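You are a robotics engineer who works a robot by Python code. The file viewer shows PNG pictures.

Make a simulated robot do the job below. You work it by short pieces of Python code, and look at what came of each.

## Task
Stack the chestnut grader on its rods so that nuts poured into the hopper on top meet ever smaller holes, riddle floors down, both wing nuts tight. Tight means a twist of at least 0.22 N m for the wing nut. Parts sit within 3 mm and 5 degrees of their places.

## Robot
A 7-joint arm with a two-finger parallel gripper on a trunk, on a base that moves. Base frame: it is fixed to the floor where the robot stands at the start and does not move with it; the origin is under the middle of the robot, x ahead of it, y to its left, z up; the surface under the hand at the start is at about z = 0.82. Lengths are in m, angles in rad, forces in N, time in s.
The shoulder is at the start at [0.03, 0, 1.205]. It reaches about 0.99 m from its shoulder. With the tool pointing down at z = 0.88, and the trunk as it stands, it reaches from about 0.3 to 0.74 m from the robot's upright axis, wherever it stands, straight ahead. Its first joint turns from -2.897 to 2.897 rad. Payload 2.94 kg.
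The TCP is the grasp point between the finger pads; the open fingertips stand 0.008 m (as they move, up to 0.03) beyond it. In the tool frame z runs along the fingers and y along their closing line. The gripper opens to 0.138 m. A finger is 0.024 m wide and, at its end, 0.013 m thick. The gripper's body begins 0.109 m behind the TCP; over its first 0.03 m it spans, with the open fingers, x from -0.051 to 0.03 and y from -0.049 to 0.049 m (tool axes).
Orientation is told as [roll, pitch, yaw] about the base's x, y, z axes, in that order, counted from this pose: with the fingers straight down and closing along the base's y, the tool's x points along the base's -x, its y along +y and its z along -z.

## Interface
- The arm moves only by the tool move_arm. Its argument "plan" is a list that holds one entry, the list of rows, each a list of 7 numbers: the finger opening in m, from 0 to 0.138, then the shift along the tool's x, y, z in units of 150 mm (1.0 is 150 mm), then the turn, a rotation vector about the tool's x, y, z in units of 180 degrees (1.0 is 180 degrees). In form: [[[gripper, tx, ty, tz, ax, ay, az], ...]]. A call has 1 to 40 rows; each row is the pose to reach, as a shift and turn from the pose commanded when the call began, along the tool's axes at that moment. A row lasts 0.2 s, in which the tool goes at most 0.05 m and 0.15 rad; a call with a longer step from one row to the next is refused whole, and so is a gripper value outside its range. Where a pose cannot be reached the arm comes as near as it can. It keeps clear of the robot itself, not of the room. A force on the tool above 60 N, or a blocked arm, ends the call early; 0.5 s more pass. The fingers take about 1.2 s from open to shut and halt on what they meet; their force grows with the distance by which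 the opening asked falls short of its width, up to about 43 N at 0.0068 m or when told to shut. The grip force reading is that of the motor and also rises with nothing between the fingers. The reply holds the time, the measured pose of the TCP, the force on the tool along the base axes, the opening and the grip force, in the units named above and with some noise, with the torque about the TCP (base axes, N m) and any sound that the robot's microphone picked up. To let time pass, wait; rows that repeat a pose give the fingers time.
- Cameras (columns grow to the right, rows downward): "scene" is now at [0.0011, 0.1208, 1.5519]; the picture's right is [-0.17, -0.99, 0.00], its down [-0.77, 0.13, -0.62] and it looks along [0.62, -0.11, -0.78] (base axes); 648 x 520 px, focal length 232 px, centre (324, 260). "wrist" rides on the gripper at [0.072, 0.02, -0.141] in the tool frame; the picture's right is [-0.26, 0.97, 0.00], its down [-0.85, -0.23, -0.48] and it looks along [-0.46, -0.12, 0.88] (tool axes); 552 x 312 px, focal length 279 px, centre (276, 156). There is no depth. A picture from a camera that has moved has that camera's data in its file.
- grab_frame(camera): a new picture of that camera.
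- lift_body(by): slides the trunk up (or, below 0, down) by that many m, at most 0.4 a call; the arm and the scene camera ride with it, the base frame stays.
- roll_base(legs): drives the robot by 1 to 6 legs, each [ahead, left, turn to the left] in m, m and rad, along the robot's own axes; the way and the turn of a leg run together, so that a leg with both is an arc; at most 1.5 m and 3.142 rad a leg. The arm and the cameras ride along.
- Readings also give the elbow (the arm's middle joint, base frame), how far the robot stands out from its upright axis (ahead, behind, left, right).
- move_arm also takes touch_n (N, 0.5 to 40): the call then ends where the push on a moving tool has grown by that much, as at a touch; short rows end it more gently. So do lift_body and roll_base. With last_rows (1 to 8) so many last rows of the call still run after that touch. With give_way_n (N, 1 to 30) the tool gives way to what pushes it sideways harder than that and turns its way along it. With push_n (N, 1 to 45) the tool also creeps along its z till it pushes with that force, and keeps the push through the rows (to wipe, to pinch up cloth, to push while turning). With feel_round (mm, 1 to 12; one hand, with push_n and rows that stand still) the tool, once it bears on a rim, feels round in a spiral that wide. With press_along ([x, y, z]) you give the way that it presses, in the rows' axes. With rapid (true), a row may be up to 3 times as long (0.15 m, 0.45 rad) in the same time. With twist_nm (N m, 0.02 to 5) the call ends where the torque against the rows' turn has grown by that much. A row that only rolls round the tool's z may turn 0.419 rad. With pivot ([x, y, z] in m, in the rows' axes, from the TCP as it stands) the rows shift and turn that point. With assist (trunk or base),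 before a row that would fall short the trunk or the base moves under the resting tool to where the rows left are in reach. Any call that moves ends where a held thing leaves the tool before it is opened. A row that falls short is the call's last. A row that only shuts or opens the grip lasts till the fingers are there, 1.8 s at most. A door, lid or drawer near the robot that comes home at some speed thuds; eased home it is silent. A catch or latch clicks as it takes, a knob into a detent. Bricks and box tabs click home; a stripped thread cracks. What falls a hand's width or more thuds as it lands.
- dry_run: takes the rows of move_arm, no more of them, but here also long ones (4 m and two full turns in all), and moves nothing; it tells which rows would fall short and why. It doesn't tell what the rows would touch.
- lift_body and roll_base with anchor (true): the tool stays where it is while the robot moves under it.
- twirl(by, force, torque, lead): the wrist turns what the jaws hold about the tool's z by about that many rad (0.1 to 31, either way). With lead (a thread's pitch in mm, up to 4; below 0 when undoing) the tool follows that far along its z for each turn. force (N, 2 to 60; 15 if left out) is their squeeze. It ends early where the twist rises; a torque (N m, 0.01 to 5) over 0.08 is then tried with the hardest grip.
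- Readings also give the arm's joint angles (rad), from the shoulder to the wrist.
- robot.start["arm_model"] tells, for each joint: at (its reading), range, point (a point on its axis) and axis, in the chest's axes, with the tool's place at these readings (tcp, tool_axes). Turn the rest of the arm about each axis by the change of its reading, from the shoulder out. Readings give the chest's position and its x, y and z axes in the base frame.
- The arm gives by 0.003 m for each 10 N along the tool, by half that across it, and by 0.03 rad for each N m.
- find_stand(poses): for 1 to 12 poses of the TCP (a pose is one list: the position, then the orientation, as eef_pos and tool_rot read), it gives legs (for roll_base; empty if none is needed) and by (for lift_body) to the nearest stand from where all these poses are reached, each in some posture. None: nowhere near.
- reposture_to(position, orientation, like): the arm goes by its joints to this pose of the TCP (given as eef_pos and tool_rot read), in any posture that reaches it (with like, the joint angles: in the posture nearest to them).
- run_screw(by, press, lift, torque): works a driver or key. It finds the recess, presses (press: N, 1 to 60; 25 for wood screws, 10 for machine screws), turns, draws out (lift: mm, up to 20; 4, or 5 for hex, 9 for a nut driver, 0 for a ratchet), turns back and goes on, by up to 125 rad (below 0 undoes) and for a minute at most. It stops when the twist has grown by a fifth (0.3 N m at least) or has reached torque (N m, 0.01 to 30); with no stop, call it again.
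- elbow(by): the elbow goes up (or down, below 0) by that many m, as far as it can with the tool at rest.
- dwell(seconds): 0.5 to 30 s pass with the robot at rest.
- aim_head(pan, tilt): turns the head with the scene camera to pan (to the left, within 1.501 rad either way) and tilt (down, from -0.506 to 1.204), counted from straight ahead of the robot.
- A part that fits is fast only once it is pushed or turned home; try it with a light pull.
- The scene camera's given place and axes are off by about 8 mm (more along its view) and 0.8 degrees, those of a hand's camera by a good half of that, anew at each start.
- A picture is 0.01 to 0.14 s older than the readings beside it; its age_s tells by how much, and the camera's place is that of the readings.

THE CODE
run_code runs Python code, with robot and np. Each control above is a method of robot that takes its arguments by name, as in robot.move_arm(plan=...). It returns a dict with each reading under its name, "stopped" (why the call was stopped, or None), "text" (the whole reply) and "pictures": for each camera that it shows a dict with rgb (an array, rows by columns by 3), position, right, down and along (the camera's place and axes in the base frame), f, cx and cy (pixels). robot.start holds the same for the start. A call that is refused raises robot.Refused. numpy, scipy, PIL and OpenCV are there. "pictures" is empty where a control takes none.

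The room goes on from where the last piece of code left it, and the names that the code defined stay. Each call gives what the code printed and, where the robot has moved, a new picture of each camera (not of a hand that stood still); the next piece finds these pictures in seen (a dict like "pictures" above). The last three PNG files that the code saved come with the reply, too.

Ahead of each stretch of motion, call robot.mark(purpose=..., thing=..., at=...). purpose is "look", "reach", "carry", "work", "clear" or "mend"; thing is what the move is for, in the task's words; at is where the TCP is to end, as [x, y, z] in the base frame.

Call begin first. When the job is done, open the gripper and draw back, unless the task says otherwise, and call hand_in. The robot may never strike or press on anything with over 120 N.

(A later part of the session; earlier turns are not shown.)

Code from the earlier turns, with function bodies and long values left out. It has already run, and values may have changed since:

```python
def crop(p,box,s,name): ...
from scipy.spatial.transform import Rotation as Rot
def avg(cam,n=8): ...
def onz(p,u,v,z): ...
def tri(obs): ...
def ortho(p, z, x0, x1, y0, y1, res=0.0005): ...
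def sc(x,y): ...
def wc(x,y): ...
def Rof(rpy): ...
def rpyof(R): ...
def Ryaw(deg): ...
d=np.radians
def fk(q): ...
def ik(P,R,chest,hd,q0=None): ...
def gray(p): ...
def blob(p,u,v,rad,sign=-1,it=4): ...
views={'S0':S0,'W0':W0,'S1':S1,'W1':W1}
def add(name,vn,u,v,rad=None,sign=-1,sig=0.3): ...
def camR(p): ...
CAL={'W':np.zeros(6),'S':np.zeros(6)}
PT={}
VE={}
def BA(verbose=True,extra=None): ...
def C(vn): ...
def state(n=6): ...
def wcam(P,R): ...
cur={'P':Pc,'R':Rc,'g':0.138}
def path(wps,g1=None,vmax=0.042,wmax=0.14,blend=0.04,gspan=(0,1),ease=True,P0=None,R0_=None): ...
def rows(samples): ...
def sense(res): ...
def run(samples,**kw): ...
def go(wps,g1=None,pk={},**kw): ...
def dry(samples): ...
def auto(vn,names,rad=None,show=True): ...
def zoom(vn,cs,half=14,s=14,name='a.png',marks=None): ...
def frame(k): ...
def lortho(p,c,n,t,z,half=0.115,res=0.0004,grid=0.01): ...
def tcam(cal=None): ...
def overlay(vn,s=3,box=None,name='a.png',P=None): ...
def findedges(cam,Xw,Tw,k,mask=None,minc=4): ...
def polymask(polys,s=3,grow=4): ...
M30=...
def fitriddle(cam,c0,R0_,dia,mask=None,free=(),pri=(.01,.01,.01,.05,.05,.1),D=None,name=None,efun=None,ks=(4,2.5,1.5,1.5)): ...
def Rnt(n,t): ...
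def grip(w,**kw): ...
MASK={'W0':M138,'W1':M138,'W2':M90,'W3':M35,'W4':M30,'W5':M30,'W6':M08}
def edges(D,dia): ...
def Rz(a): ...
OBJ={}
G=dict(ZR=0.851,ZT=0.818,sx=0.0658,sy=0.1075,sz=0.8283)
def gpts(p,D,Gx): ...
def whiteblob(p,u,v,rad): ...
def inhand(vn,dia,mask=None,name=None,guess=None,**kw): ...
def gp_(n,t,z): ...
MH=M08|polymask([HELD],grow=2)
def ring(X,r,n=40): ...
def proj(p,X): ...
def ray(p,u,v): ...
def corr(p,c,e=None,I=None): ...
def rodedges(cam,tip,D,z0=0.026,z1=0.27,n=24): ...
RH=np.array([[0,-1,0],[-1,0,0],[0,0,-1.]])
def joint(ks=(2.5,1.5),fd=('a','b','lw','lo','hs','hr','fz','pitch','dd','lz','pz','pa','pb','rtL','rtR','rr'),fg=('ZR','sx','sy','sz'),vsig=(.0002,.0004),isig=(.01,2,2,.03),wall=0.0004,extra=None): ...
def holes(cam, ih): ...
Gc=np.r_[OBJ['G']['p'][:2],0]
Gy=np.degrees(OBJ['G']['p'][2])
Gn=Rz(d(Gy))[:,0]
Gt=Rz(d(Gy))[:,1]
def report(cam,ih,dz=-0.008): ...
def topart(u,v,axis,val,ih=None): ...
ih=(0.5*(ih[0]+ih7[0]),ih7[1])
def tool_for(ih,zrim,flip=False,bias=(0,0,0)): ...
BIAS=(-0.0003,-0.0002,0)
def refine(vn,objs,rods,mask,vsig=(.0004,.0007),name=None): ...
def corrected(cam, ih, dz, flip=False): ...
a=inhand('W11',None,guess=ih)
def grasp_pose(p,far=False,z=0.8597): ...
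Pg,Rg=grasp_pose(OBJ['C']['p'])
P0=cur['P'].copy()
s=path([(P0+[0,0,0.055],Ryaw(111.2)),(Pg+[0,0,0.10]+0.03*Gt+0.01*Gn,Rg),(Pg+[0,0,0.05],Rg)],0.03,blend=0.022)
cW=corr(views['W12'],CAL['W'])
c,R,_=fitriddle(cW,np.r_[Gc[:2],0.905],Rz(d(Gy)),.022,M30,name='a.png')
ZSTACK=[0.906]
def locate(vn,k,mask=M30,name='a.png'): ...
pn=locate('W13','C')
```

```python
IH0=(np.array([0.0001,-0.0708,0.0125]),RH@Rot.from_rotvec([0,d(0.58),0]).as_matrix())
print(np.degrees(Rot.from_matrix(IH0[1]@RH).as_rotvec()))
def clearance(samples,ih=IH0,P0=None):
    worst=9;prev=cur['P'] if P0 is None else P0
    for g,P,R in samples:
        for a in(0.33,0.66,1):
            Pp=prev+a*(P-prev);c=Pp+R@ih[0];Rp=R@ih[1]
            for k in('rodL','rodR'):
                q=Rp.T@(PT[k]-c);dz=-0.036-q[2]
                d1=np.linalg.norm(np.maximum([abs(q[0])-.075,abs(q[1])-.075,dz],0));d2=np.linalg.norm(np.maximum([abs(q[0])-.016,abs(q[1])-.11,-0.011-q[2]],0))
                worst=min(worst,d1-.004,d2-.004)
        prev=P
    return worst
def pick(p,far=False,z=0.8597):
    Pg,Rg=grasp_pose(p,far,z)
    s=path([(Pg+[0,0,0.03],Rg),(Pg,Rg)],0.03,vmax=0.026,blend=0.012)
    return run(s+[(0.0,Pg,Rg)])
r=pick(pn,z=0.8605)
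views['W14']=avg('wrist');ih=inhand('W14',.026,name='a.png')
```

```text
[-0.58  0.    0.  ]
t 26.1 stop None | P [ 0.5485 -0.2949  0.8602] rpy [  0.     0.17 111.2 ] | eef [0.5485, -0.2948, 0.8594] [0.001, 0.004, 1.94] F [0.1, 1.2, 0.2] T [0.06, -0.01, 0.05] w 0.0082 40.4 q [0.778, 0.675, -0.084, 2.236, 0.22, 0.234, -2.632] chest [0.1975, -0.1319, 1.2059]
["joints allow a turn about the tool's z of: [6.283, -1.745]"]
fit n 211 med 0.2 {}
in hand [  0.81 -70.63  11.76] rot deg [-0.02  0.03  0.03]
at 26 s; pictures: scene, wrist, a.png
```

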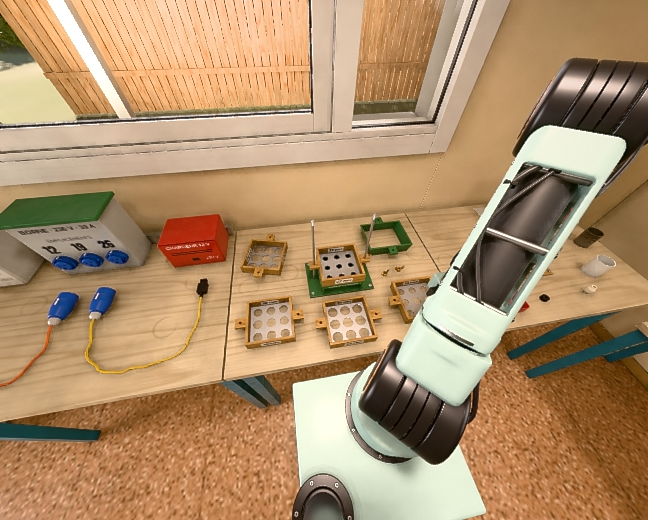

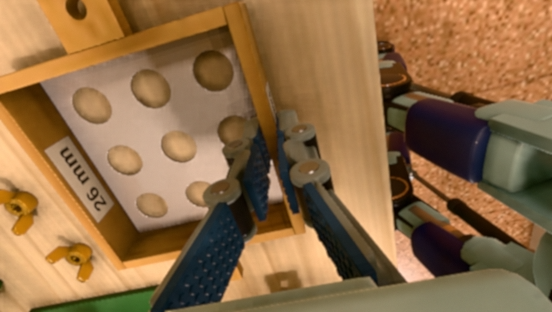

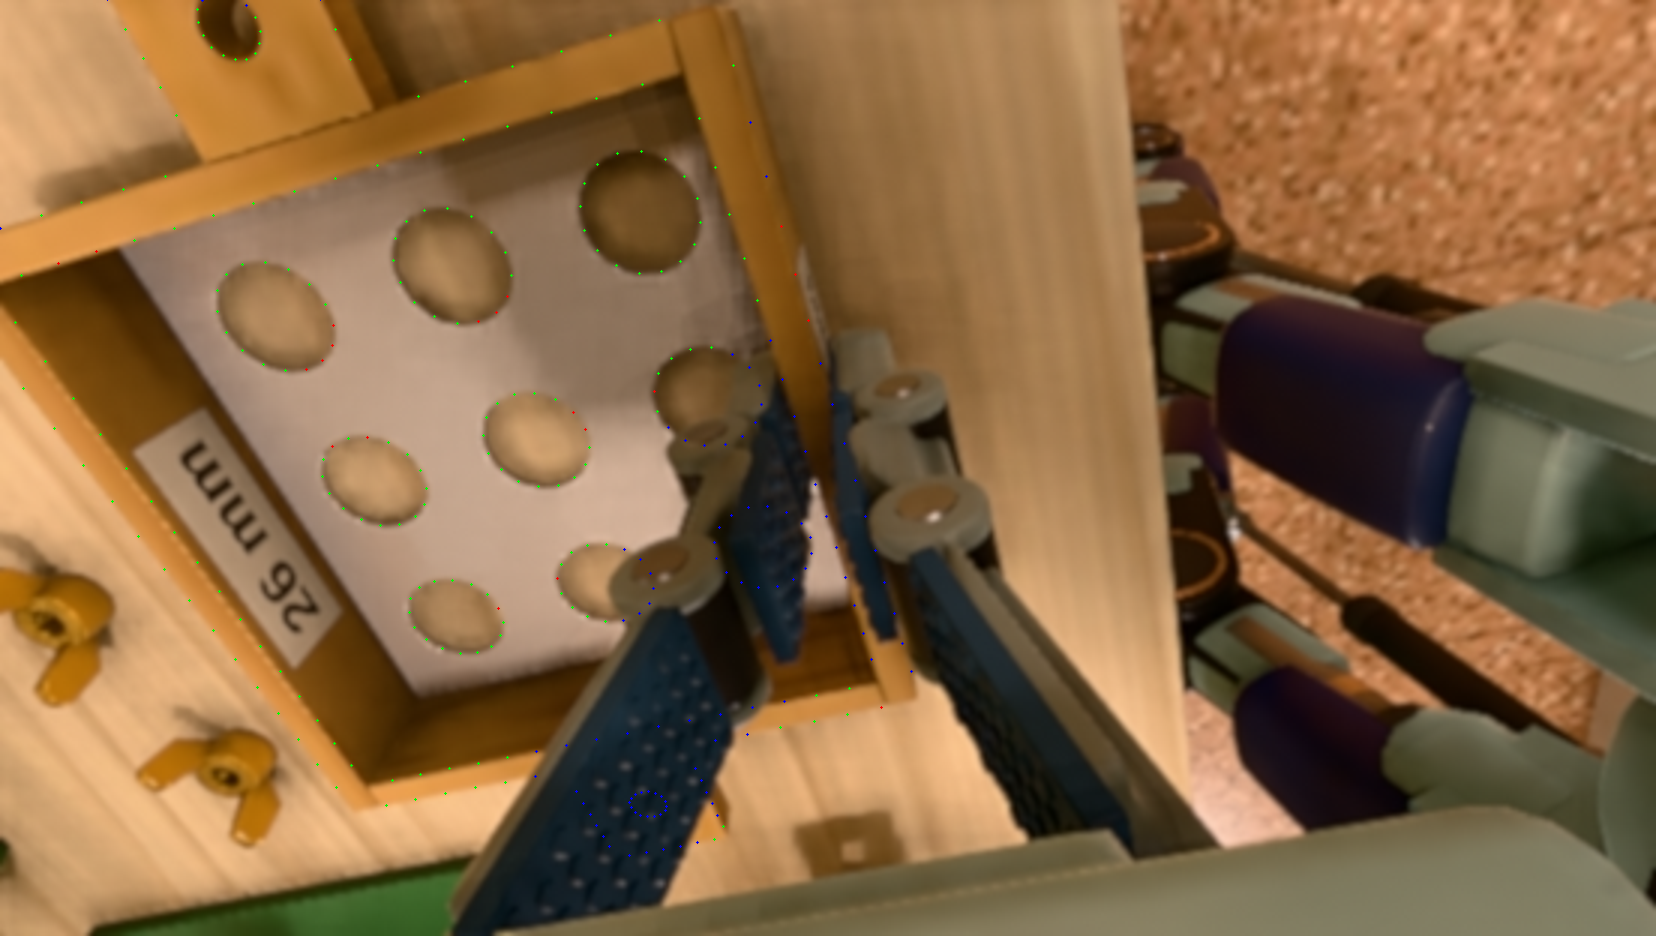

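```python
def sag(ih,deg=0.65): 
    Rs=Rot.from_rotvec([-d(deg),0,0]).as_matrix();return (ih[0]+[0,-0.0002,0.0009],Rs@ih[1])
ihp=sag(ih)
Ph,Rh=tool_for(ihp,1.128,bias=BIAS)
robot.mark(purpose='carry',thing='26 mm riddle',at=gp_(-0.071,0,0.953).round(4).tolist())
s=path([(cur['P']+[0,0,0.07],cur['R']),(gp_(-0.19,-0.15,1.19),Rh),(Ph+[0,0,0.05],Rh),(Ph,Rh)],0.0,blend=0.03);print(len(s),[round(clearance(s[:k],ihp),3) for k in(-4,-3,-2,-1,None)]);dry(s)
```

```text
15 [np.float64(0.031), np.float64(0.031), np.float64(0.03), np.float64(0.013), np.float64(0.006)]
every row is in reach
at 26 s; pictures: scene, wrist
```

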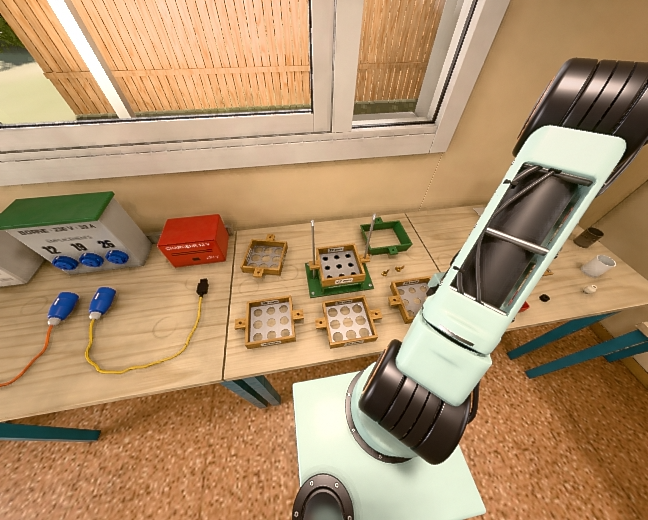

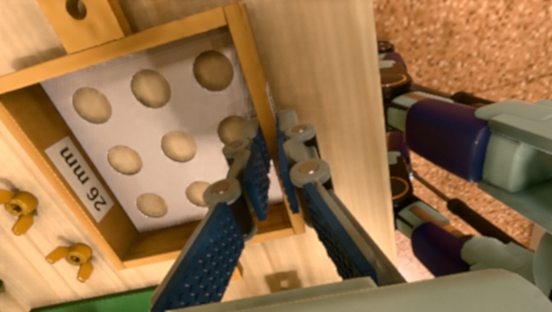

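```python
def carry(wps,Ph,Rh):
    s=path(wps+[(Ph+[0,0,0.034],Rh)],0.0,blend=0.03)+[(0.0,Ph+[0,0,z],Rh) for z in(0.02,0.008,0.0)]
    print('clear',round(clearance(s[:-3],ihp),3));return s
s=carry([(cur['P']+[0,0,0.07],cur['R']),(gp_(-0.19,-0.15,1.195),Rh)],Ph,Rh)
r=run(s)
views['W15']=avg('wrist');ih=inhand('W15',None,guess=ihp,name='a.png',pri=(.003,.003,.003,.02,.02,.02))
OBJ['S']=dict(p=OBJ['G']['p'].copy(),dia=None,vs=[],z=0.906)
report(corr(views['W15'],CAL['W']),ih)
cam=refine('W15',['A','B'],[('rodR',.17)],MH);report(cam,ih)
```

```text
clear 0.018
t 31.1 stop None | P [ 6.014e-01 -4.000e-04  1.139e+00] rpy [-2.4000e-01  4.0000e-02  1.1074e+02] | eef [0.602, 0.0004, 1.1388] [-0.004, 0.0, 1.934] F [-0.1, 0.7, -2.2] T [-0.06, 0.11, -0.03] w 0.0082 42.0 q [2.049, -0.344, 1.801, 1.991, 0.379, 1.094, -1.981] chest [0.1977, -0.1319, 1.2059]
["joints allow a turn about the tool's z of: [5.76, -1.222]"]
fit n 102 med 0.18 {}
in hand [  0.81 -70.98  12.9 ] rot deg [-0.73 -0.24 -0.07]
rodL hole-rod n,t,z mm [ 2.66 -1.23 11.57]
rodR hole-rod n,t,z mm [ 1.56 -1.22 11.44]
part rpy [ 0.2   0.49 20.81] G yaw 21.15
view err [-0.01  0.02 -0.02  0.08  0.21  0.04] n [175, 247, 44]
rodL hole-rod n,t,z mm [ 2.63 -1.22 11.58]
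rodR hole-rod n,t,z mm [ 1.53 -1.22 11.45]
part rpy [ 0.2   0.5  20.81] G yaw 21.15
at 31 s; pictures: scene, wrist, a.png
```

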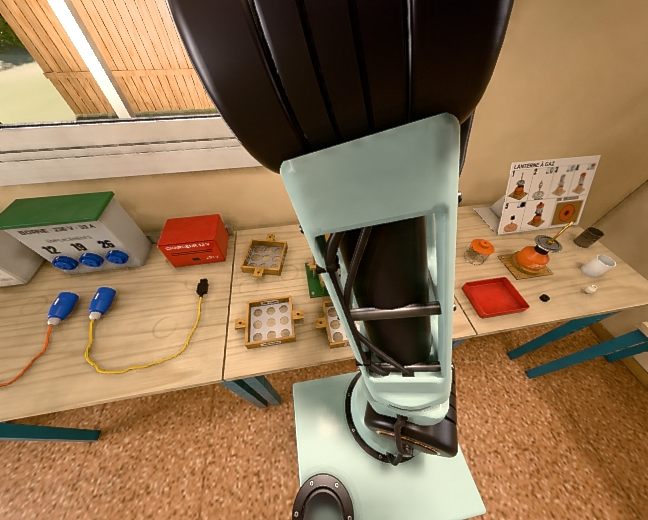

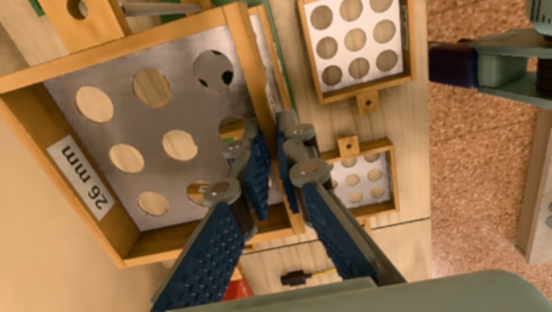

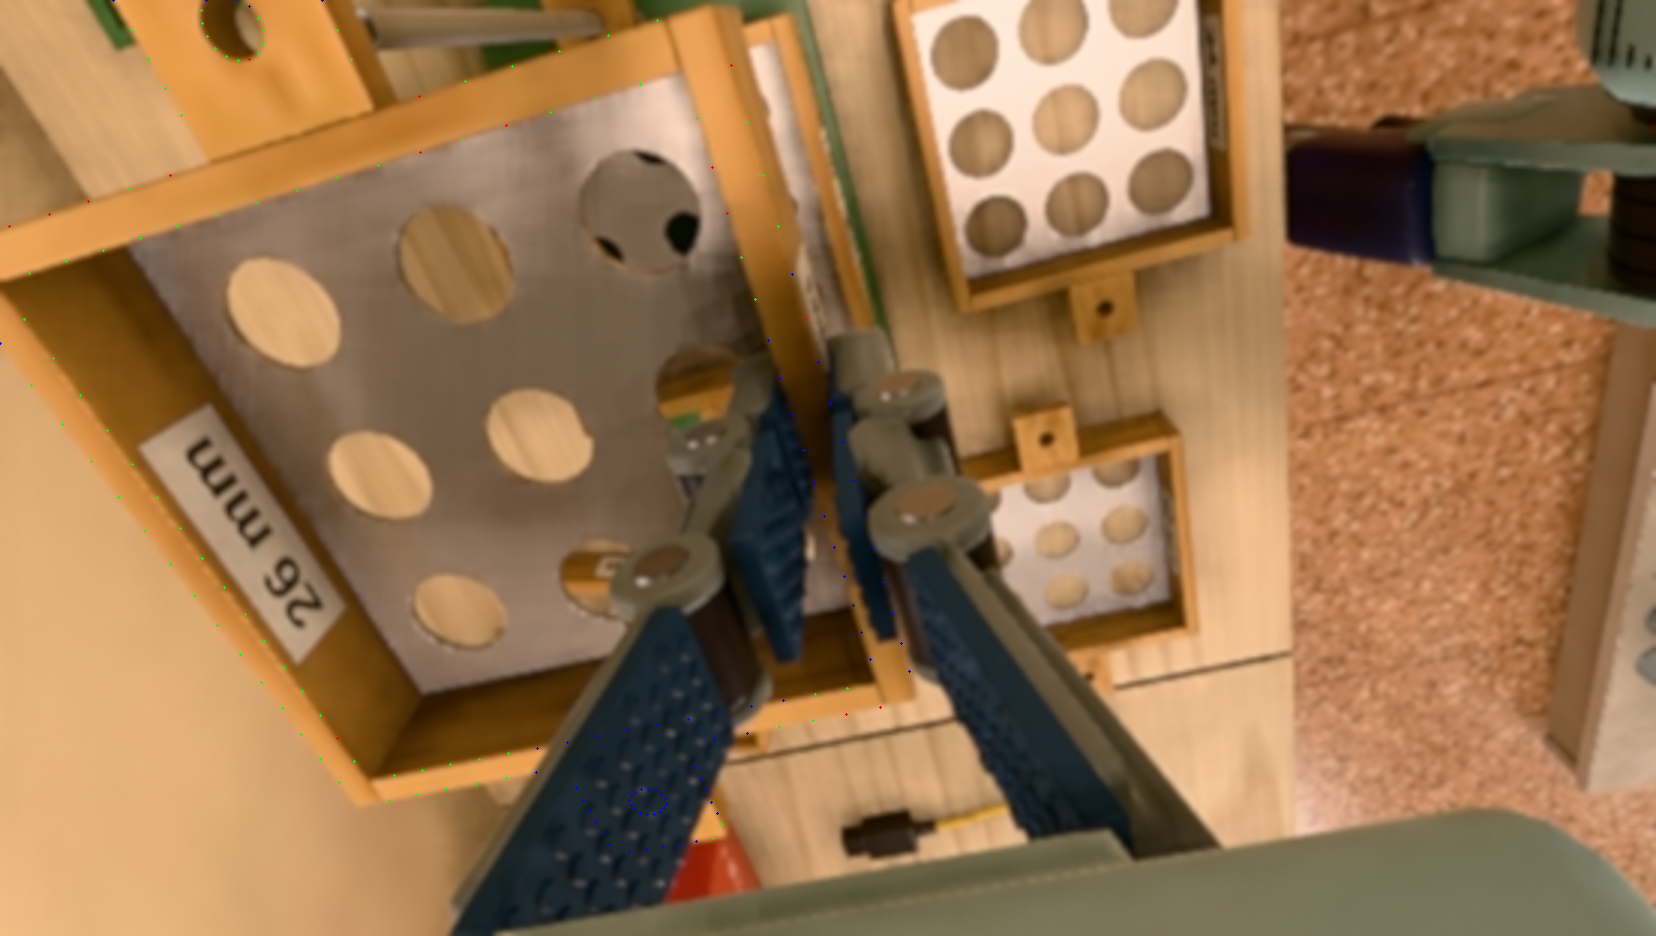

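```python
P,R=corrected(cam,ih,0)
dry([(0.0,P+[0,0,-z],R) for z in np.arange(0.02,0.21,0.02)])
print(r['text'])
ch=np.array(r['chest position']);q=np.array(r['joint angles'])
for z in np.arange(0.0,0.21,0.04):
    q,e=ik(P+[0,0,-z],R,ch,0.3656,q);print(q.round(2),round(e,4),(Rz(.3656)@fk(q)[2][3]+ch).round(3))
```

```text
every row is in reach
time_s: 31.1
eef_pos: [0.602, 0.0004, 1.1388]
tool_rot: [-0.004, 0.0, 1.934]
contact_force: [-0.1, 0.7, -2.2]
ft_torque: [-0.06, 0.11, -0.03]
gripper_width: 0.0082
grasp_force: 42.0
joint angles: [2.049, -0.344, 1.801, 1.991, 0.379, 1.094, -1.981]
elbow: [0.2743, 0.0014, 1.5414]
joints allow a turn about the tool's z of: [5.76, -1.222]
trunk travel left (down, up): [-0.425, 0.028]
robot x, y, heading: [0.2001, -0.133, 0.366]
stands out: [0.471, 0.283, 0.283, 0.283]
chest position: [0.1977, -0.1319, 1.2059]
chest axes: [[0.9339, 0.3576, -0.0003], [-0.3576, 0.9339, 0.0], [0.0003, 0.0001, 1.0]]
head pan, tilt: [-0.173, 0.897]
[ 2.04 -0.34  1.8   2.    0.37  1.09 -1.98] 0.0 [2.720e-01 1.000e-03 1.543e+00]
[ 2.13 -0.4   1.88  2.06  0.46  1.   -2.05] 0.0 [0.287 0.02  1.533]
[ 2.22 -0.47  1.98  2.11  0.55  0.91 -2.13] 0.0 [0.305 0.037 1.521]
[ 2.31 -0.54  2.08  2.14  0.65  0.83 -2.21] 0.0 [0.326 0.053 1.507]
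[ 2.39 -0.61  2.19  2.16  0.76  0.75 -2.29] 0.0 [0.349 0.065 1.49 ]
[ 2.48 -0.68  2.29  2.17  0.87  0.67 -2.38] 0.0 [0.374 0.075 1.471]
at 31 s; pictures: scene, wrist
```

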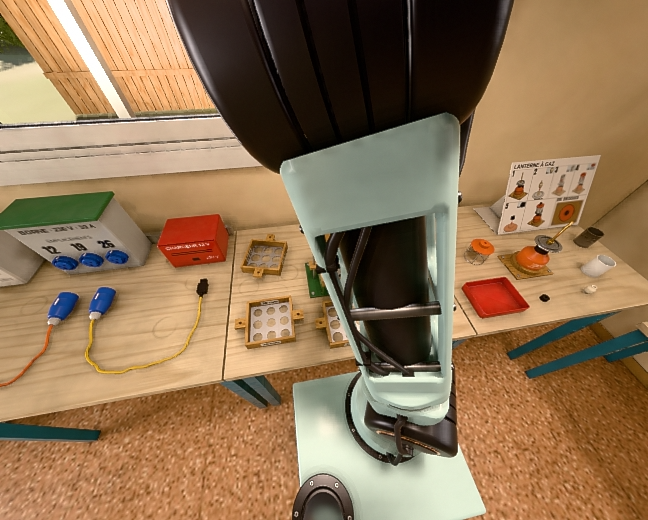

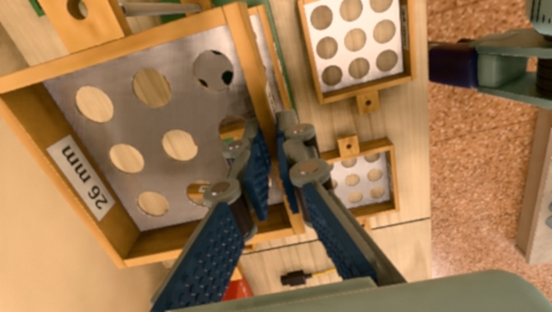

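```python
def thread(cam,ih,flip=False,gap=0.0115,touch=5):
    P,R=corrected(cam,ih,0,flip)
    zs=[0.002,gap-0.006,gap-0.002,gap+0.002,gap+0.006,gap+0.011,gap+0.016]
    return run([(0.0,P+[0,0,-z],R) for z in zs],touch_n=touch)
r=thread(cam,ih)
views['W16']=avg('wrist');report(corr(views['W16'],CAL['W']),ih);crop(views['W16'],(0,0,276,156),5,'a.png')
```

```text
t 33.0 stop None | P [5.9970e-01 3.0000e-04 1.1121e+00] rpy [ -0.64   0.28 111.2 ] | eef [0.5995, 0.001, 1.1112] [-0.012, 0.005, 1.941] F [-1.4, 0.5, -0.9] T [-0.14, 0.01, -0.07] w 0.0082 43.0 q [2.091, -0.374, 1.852, 2.044, 0.424, 1.019, -2.023] chest [0.1974, -0.132, 1.2059]
["joints allow a turn about the tool's z of: [5.76, -1.222]"]
rodL hole-rod n,t,z mm [  0.74   0.5  -15.24]
rodR hole-rod n,t,z mm [  1.14   0.5  -14.62]
part rpy [-0.03  0.09 21.28] G yaw 21.15
at 33 s; pictures: scene, wrist, a.png
```

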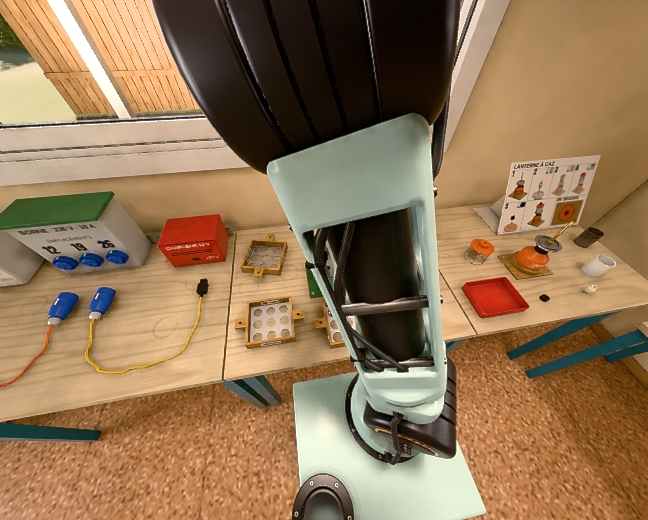

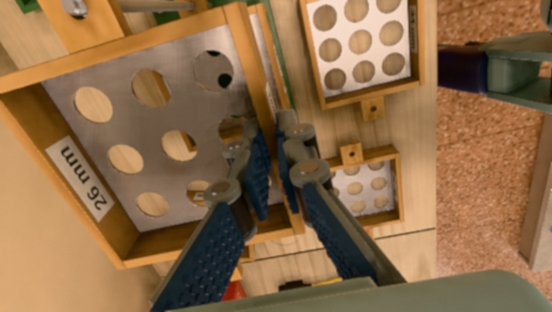

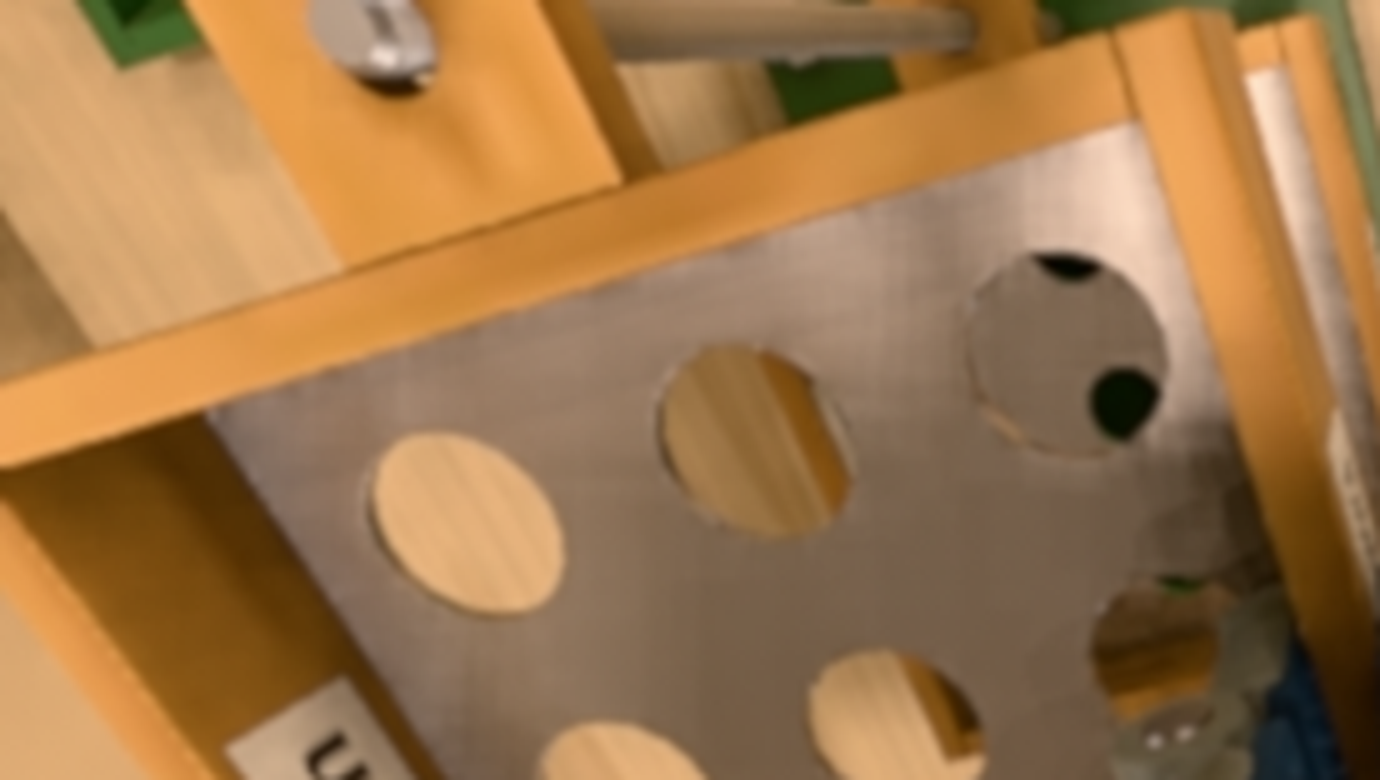

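```python
def slide(vn,ih,zrim,flip=False,bias=(0,0)):
    cam=corr(views[vn],CAL['W']);c,_=holes(cam,ih)
    P,R=corrected(cam,ih,zrim+0.006-c[2],flip);P=P+bias[0]*Gn+bias[1]*Gt
    r=go([(P,R)],0.0,pk=dict(vmax=0.024))
    if r['stopped'] or np.linalg.norm(r['contact_force'])>12: return r
    P0=cur['P'].copy()
    return run([(0.0,P0+[0,0,-z],cur['R']) for z in(0.003,0.005,0.007,0.009,0.011,0.013)],touch_n=8)
r=slide('W16',ih,0.9405)
views['W17']=avg('wrist');a=inhand('W17',None,guess=ih);c,_=report(corr(views['W17'],CAL['W']),a);print(c)
```

```text
t 34.9 stop None | P [0.6004 0.0012 0.9587] rpy [ -0.69  -0.21 111.11] | eef [0.6003, 0.0005, 0.9583] [-0.013, -0.002, 1.939] F [-0.4, -3.9, 4.6] T [0.21, 0.28, -0.12] w 0.0082 42.9 q [2.409, -0.665, 2.204, 2.173, 0.857, 0.723, -2.37] chest [0.1979, -0.1345, 1.2057]
["joints allow a turn about the tool's z of: [5.585, -0.873]"]
t 36.5 stop stopped in row 6: the force on the tool changed by as much as was asked; the commanded pose now lies on the row's line, as far along as the tool got | P [0.6003 0.0017 0.9532] rpy [ -0.63  -0.64 111.11] | eef [0.5998, 0.001, 0.9524] [-0.009, -0.01, 1.938] F [-0.8, 0.9, 1.0] T [-0.05, 0.04, -0.04] w 0.0082 43.0 q [2.391, -0.705, 2.169, 2.173, 0.927, 0.752, -2.429] chest [0.1984, -0.134, 1.2059]
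["joints allow a turn about the tool's z of: [5.585, -0.873]", "stopped in row 6: the force on the tool changed by as much as was asked; the commanded pose now lies on the row's line, as far along as the tool got"]
fit n 94 med 0.12 {}
in hand [  1.98 -70.99  11.72] rot deg [-0.41  0.51 -0.16]
rodL hole-rod n,t,z mm [   1.83    0.52 -172.69]
rodR hole-rod n,t,z mm [   2.21    0.52 -172.59]
part rpy [ 0.13 -0.22 21.27] G yaw 21.15
[0.6673114  0.02558687 0.94228032]
at 37 s; pictures: scene, wrist
```

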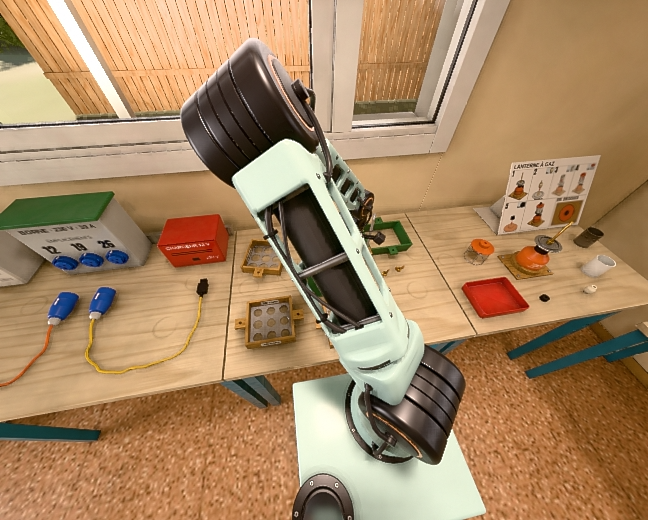

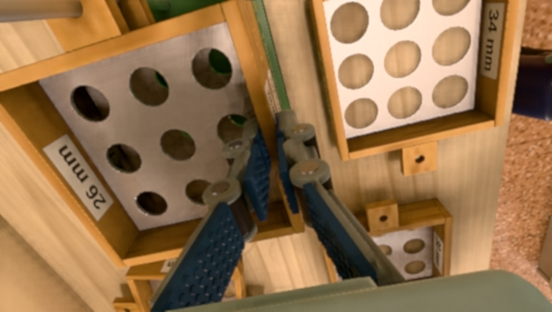

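```python
ZSTACK.append(0.942)
ch=np.array(r['chest position']);HD=0.3656
Pg,Rg=grasp_pose(OBJ['A']['p'])
qs=np.array(r['joint angles'])
def wfk(q):
    p,R,pts=fk(q);return Rz(HD)@p+ch,Rz(HD)@R,[Rz(HD)@a+ch for a in pts]
for mid,ze in((gp_(-0.16,0.05,1.03),0.96),(gp_(-0.16,0.05,1.08),1.0)):
    qa,e=ik(mid,Rg,ch,HD,qs);qb,e2=ik(Pg*[1,1,0]+[0,0,ze],Rg,ch,HD,np.array([-0.75,0.4,0,2.2,0,0.5,-0.85]))
    print(mid.round(3),qa.round(2),qb.round(2),e,e2)
    for a in np.linspace(0,1,9):
        p,R,pts=wfk(qa+a*(qb-qa));print('  ',p.round(3),np.degrees(rpyof(R)).round(0),'rodL dist',np.linalg.norm((p-PT['rodL'])[:2]).round(3))
```

```text
[0.498 0.013 1.03 ] [ 1.73 -0.58  1.61  2.41  0.79  0.88 -2.26] [-0.79  0.35 -0.    2.34  0.    0.45 -0.79] 9.564582737513661e-06 1.1973481677042339e-06
   [0.498 0.013 1.03 ] [  0.  -0. 111.] rodL dist 0.165
   [0.498 0.053 1.069] [ -6.  -2. 112.] rodL dist 0.146
   [0.489 0.088 1.095] [-10.  -5. 113.] rodL dist 0.145
   [0.475 0.118 1.106] [-11. -10. 113.] rodL dist 0.157
   [0.457 0.144 1.099] [ -9. -13. 112.] rodL dist 0.178
   [0.436 0.165 1.076] [ -5. -13. 111.] rodL dist 0.204
   [0.41  0.181 1.042] [ -1. -11. 110.] rodL dist 0.233
   [0.384 0.188 1.001] [  1.  -6. 110.] rodL dist 0.26
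   [0.364 0.187 0.96 ] [  0.   0. 111.] rodL dist 0.279
[0.498 0.013 1.08 ] [ 2.3   0.03  2.41  2.35 -0.03  0.82 -1.44] [-0.78  0.24  0.    2.32 -0.    0.58 -0.78] 1.8984081871694025e-05 1.138069975954017e-06
   [0.498 0.013 1.08 ] [  0.  -0. 111.] rodL dist 0.165
   [0.492 0.045 1.083] [ -2.  -2. 111.] rodL dist 0.154
   [0.481 0.076 1.081] [ -2.  -5. 111.] rodL dist 0.155
   [0.465 0.105 1.074] [ -2.  -7. 111.] rodL dist 0.168
   [0.445 0.13  1.062] [ -0.  -8. 111.] rodL dist 0.189
   [0.422 0.15  1.046] [  1.  -7. 111.] rodL dist 0.214
   [0.4   0.165 1.028] [  3.  -5. 111.] rodL dist 0.239
   [0.38  0.177 1.012] [  2.  -3. 111.] rodL dist 0.261
   [0.364 0.187 1.   ] [  0.  -0. 111.] rodL dist 0.279
at 37 s; pictures: none, as the robot has not moved
```

```python
P0=cur['P'].copy()
robot.mark(purpose='clear',thing='26 mm riddle',at=gp_(-0.18,0.05,1.04).round(4).tolist())
s=[(0.028,P0,cur['R'])];cur['g']=0.028
s+=path([(P0+[0,0,0.06],Rg),(gp_(-0.18,0.05,1.04),Rg)],0.03,blend=0.02,vmax=0.035)
r=run(s)
robot.mark(purpose='reach',thing='30 mm riddle',at=Pg.round(4).tolist())
try:
    r=robot.reposture_to(position=(Pg*[1,1,0]+[0,0,0.96]).tolist(),orientation=rpyof(Rg).tolist(),like=[-0.79,0.35,0,2.34,0,0.45,-0.79]);sense(r)
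except robot.Refused as e: print('refused',e)
```

```text
t 39.0 stop None | P [0.4763 0.0067 1.0396] rpy [  0.35   0.74 111.11] | eef [0.478, 0.0071, 1.04] [0.006, 0.016, 1.937] F [0.1, 0.0, 0.3] T [-0.01, -0.02, 0.01] w 0.0293 0.0 q [1.573, -0.428, 1.527, 2.454, 0.588, 0.806, -2.056] chest [0.1984, -0.1341, 1.2056]
["joints allow a turn about the tool's z of: [5.76, -1.396]"]
t 44.2 stop None | P [0.3629 0.1861 0.9601] rpy [8.0000e-02 6.0000e-02 1.1119e+02] | eef [0.3638, 0.1869, 0.96] [0.002, -0.001, 1.942] F [0.6, -0.3, 0.2] T [-0.02, 0.03, 0.01] w 0.0293 0.0 q [-0.757, 0.351, 0.031, 2.342, -0.024, 0.45, -0.766] chest [0.1983, -0.1318, 1.2065]
at 44 s; pictures: scene, wrist
```

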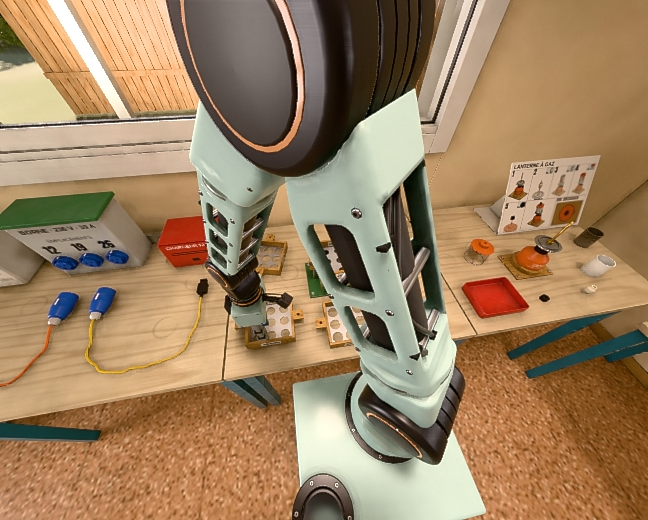

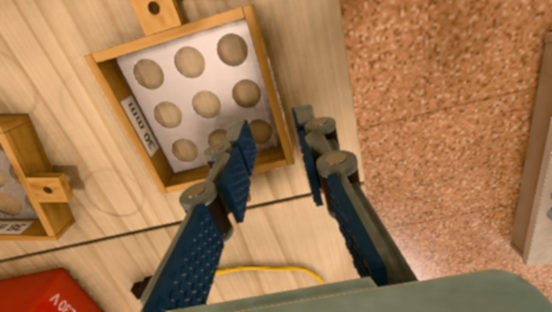

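```python
pn=locate('W18','A')
assert np.linalg.norm(pn[:2]-OBJ['A']['p'][:2])<0.005
r=pick(pn,z=0.8605)
views['W19']=avg('wrist');ih=inhand('W19',.030,name='a.png')
```

```text
fit n 229 med 0.15 {}
A [0.431  0.2111 0.8486] [ 0.04 -0.1  21.08] was [0.43   0.2127] 21.18
t 46.3 stop None | P [0.3665 0.1847 0.8608] rpy [-0.0000e+00  7.0000e-02  1.1114e+02] | eef [0.3647, 0.184, 0.8592] [0.002, 0.001, 1.938] F [-0.3, 0.9, -0.6] T [-0.04, -0.02, -0.01] w 0.0081 40.4 q [-0.763, 0.651, 0.016, 2.323, -0.054, 0.169, -0.745] chest [0.1982, -0.1317, 1.2065]
["joints allow a turn about the tool's z of: [5.061, -3.316]"]
fit n 218 med 0.22 {}
in hand [ -1.74 -70.57  11.31] rot deg [0.06 0.08 0.04]
at 46 s; pictures: scene, wrist, a.png
```

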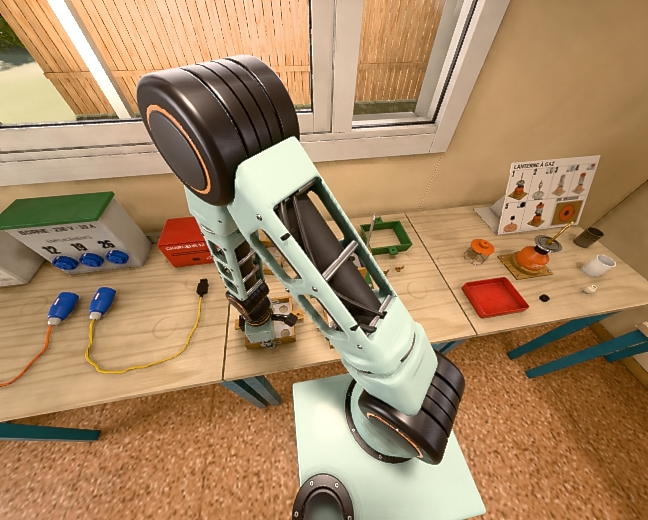

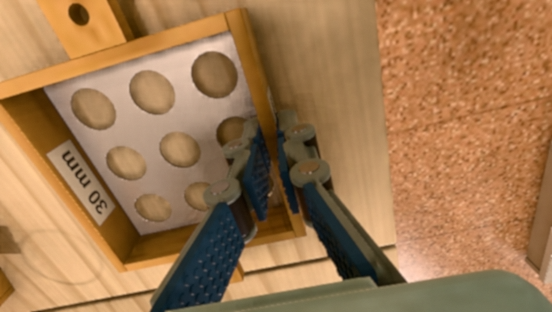

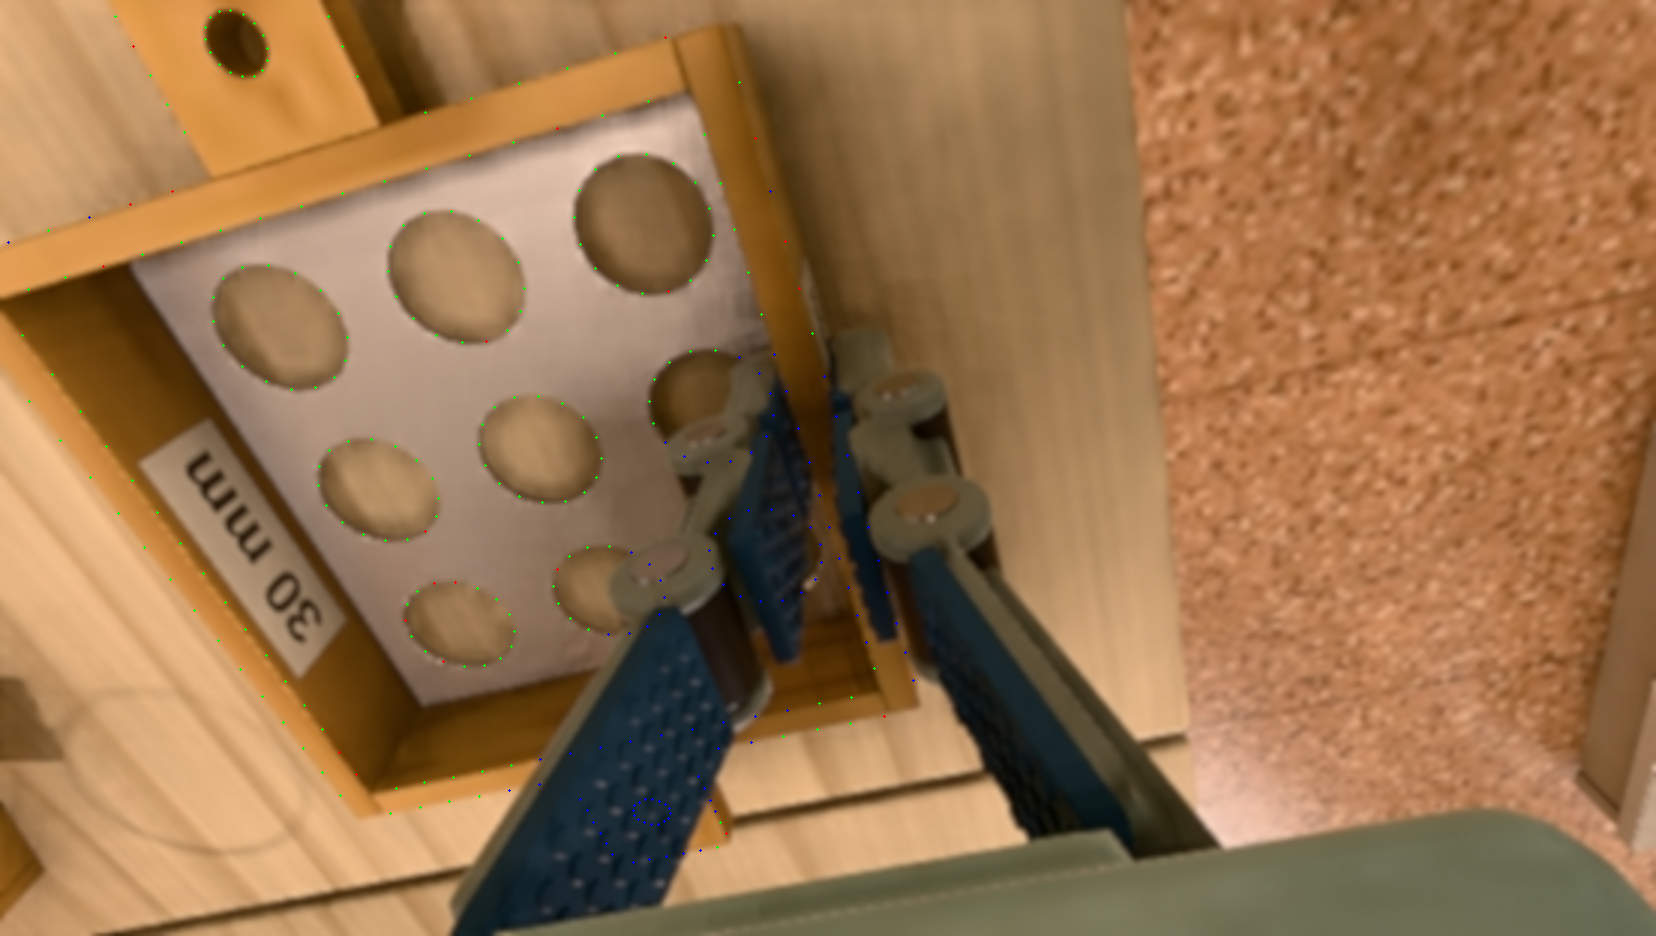

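```python
ihp=sag(ih)
Ph,Rh=tool_for(ihp,1.128,bias=(-0.0005,0,0))
robot.mark(purpose='carry',thing='30 mm riddle',at=gp_(-0.071,0,0.989).round(4).tolist())
s=carry([(cur['P']+[0,0,0.06],cur['R']),(gp_(-0.09,0.265,1.10),Rh),(gp_(-0.066,0.225,1.195),Rh),(gp_(-0.068,0.05,1.19),Rh)],Ph,Rh)
r=run(s)
views['W20']=avg('wrist');ih=inhand('W20',None,guess=ihp,name='a.png',pri=(.003,.003,.003,.02,.02,.02))
report(corr(views['W20'],CAL['W']),ih)
cam=refine('W20',['B'],[('rodR',.13)],MH);report(cam,ih)
```

```text
clear 0.019
t 50.6 stop None | P [ 0.5995 -0.0024  1.1381] rpy [ -0.43  -0.3  111.2 ] | eef [0.5984, -0.0027, 1.1386] [-0.008, -0.002, 1.943] F [0.0, 0.3, -1.6] T [-0.03, 0.14, 0.05] w 0.0081 42.6 q [-0.148, 0.106, -0.222, 2.004, 0.031, 1.028, -1.663] chest [0.1983, -0.1318, 1.2063]
["joints allow a turn about the tool's z of: [4.712, -1.396]"]
fit n 108 med 0.18 {}
in hand [ -1.84 -70.77  12.06] rot deg [-0.51 -0.06 -0.08]
rodL hole-rod n,t,z mm [-0.67  0.89 12.  ]
rodR hole-rod n,t,z mm [-0.25  0.89 11.39]
part rpy [ 0.35  0.07 21.28] G yaw 21.15
view err [ 0.75 -0.14 -0.4   0.61  1.3   0.35] n [247, 40]
rodL hole-rod n,t,z mm [-1.75  0.77 12.1 ]
rodR hole-rod n,t,z mm [-1.27  0.77 11.54]
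part rpy [ 0.34  0.15 21.3 ] G yaw 21.15
at 51 s; pictures: scene, wrist, a.png
```

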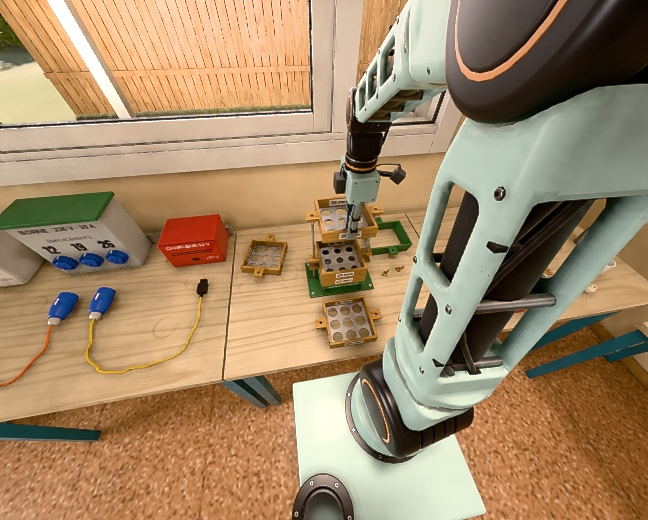

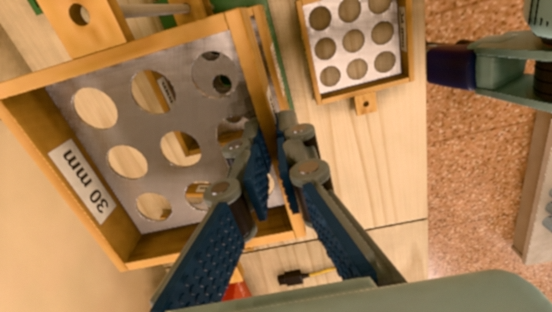

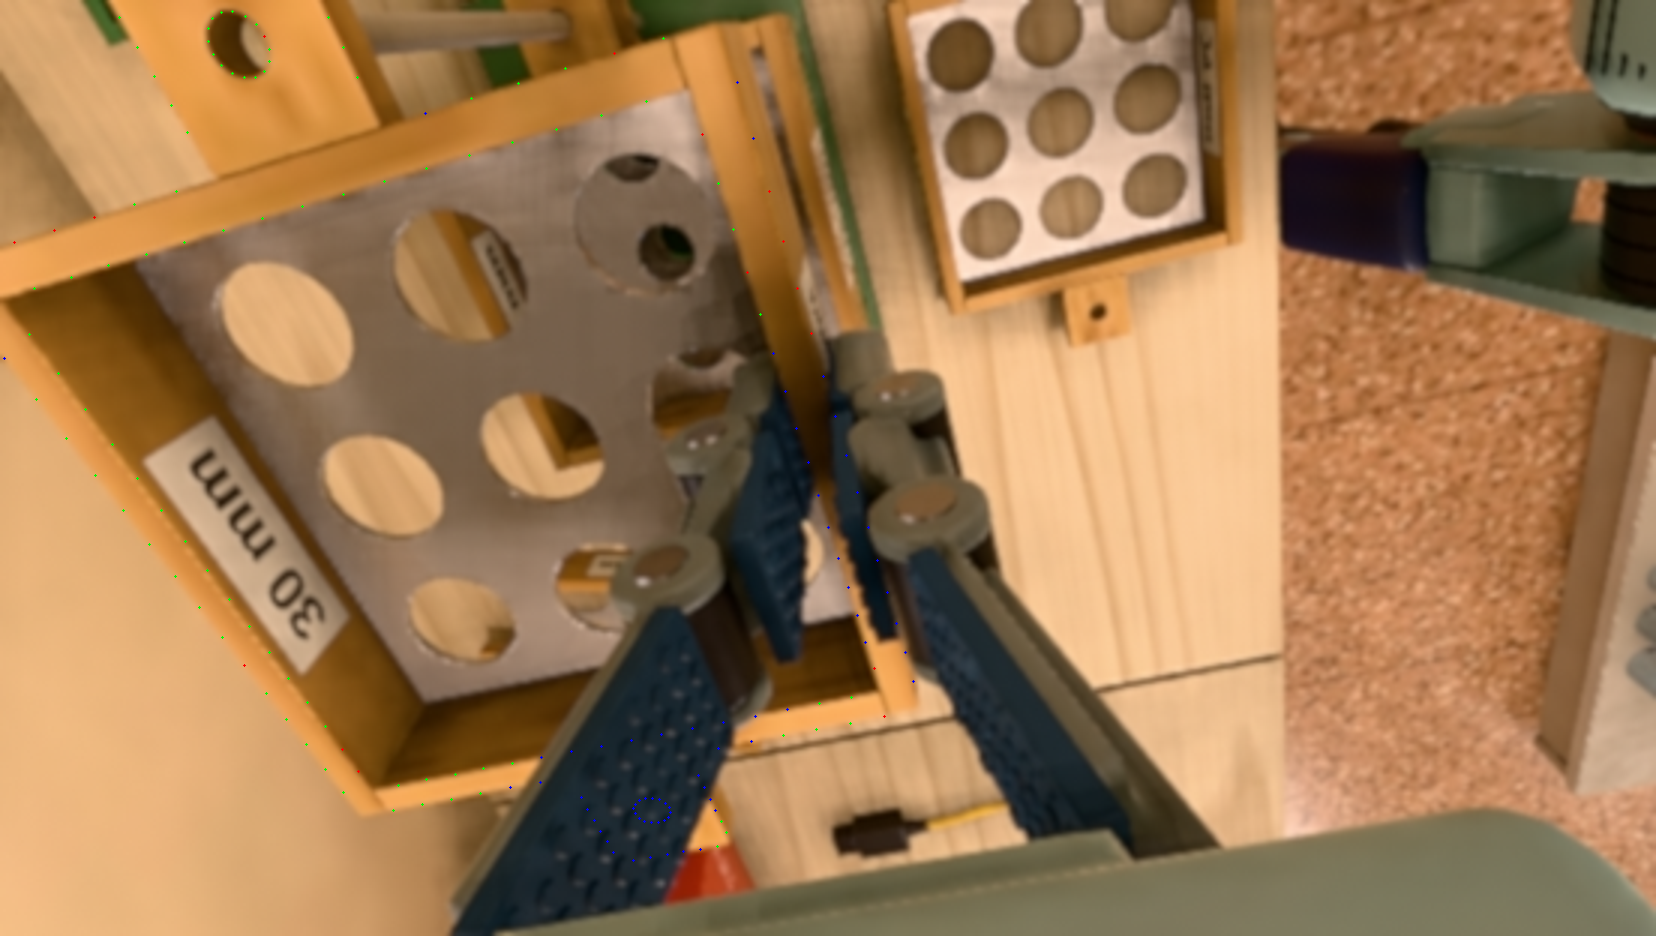

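```python
cam=corr(views['W20'],CAL['W'],VE['W20']*0.6)
r=thread(cam,ih)
views['W21']=avg('wrist');c,_=report(corr(views['W21'],CAL['W']),ih)
if not r['stopped'] and c[2]<1.104:
    r=slide('W21',ih,0.978,bias=(0,0))
    views['W22']=avg('wrist');a=inhand('W22',None,guess=ih);c,_=report(corr(views['W22'],CAL['W']),a);print(c)
```

```text
t 52.4 stop None | P [ 0.5987 -0.0015  1.1104] rpy [ -0.56  -0.17 111.2 ] | eef [0.5998, -0.0023, 1.1118] [-0.011, -0.002, 1.938] F [0.1, -0.4, -2.1] T [-0.08, 0.13, -0.01] w 0.0081 43.0 q [-0.145, 0.141, -0.218, 2.049, 0.042, 0.944, -1.67] chest [0.1985, -0.1317, 1.2063]
["joints allow a turn about the tool's z of: [5.76, -1.396]"]
rodL hole-rod n,t,z mm [ -1.02   1.99 -15.76]
rodR hole-rod n,t,z mm [ -0.61   1.99 -15.96]
part rpy [ 0.22 -0.05 21.28] G yaw 21.15
t 53.9 stop None | P [ 0.5999 -0.0035  0.9965] rpy [ -0.76  -0.15 111.02] | eef [0.6015, -0.0042, 0.9965] [-0.015, -0.002, 1.939] F [-0.4, 2.2, -1.2] T [-0.04, 0.11, 0.11] w 0.0081 42.9 q [-0.141, 0.36, -0.23, 2.162, 0.143, 0.62, -1.763] chest [0.1982, -0.1315, 1.2063]
["joints allow a turn about the tool's z of: [5.585, -2.269]"]
t 55.5 stop stopped in row 6: the force on the tool changed by as much as was asked; the commanded pose now lies on the row's line, as far along as the tool got | P [ 0.6024 -0.0033  0.9904] rpy [-8.4000e-01 -4.0000e-02  1.1095e+02] | eef [0.6008, -0.0032, 0.9901] [-0.013, 0.0, 1.935] F [-1.8, 0.2, 0.6] T [-0.27, 0.04, 0.09] w 0.0081 43.1 q [-0.136, 0.377, -0.223, 2.161, 0.147, 0.606, -1.763] chest [0.1979, -0.1317, 1.2062]
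["joints allow a turn about the tool's z of: [5.585, -2.269]", "stopped in row 6: the force on the tool changed by as much as was asked; the commanded pose now lies on the row's line, as far along as the tool got"]
fit n 103 med 0.16 {}
in hand [ -2.03 -70.88  12.36] rot deg [-0.45 -0.03 -0.22]
rodL hole-rod n,t,z mm [   2.14   -1.21 -136.03]
rodR hole-rod n,t,z mm [   2.21   -1.21 -135.74]
part rpy [ 0.07 -0.39 21.17] G yaw 21.15
[0.66805541 0.02402216 0.97904022]
at 56 s; pictures: scene, wrist
```

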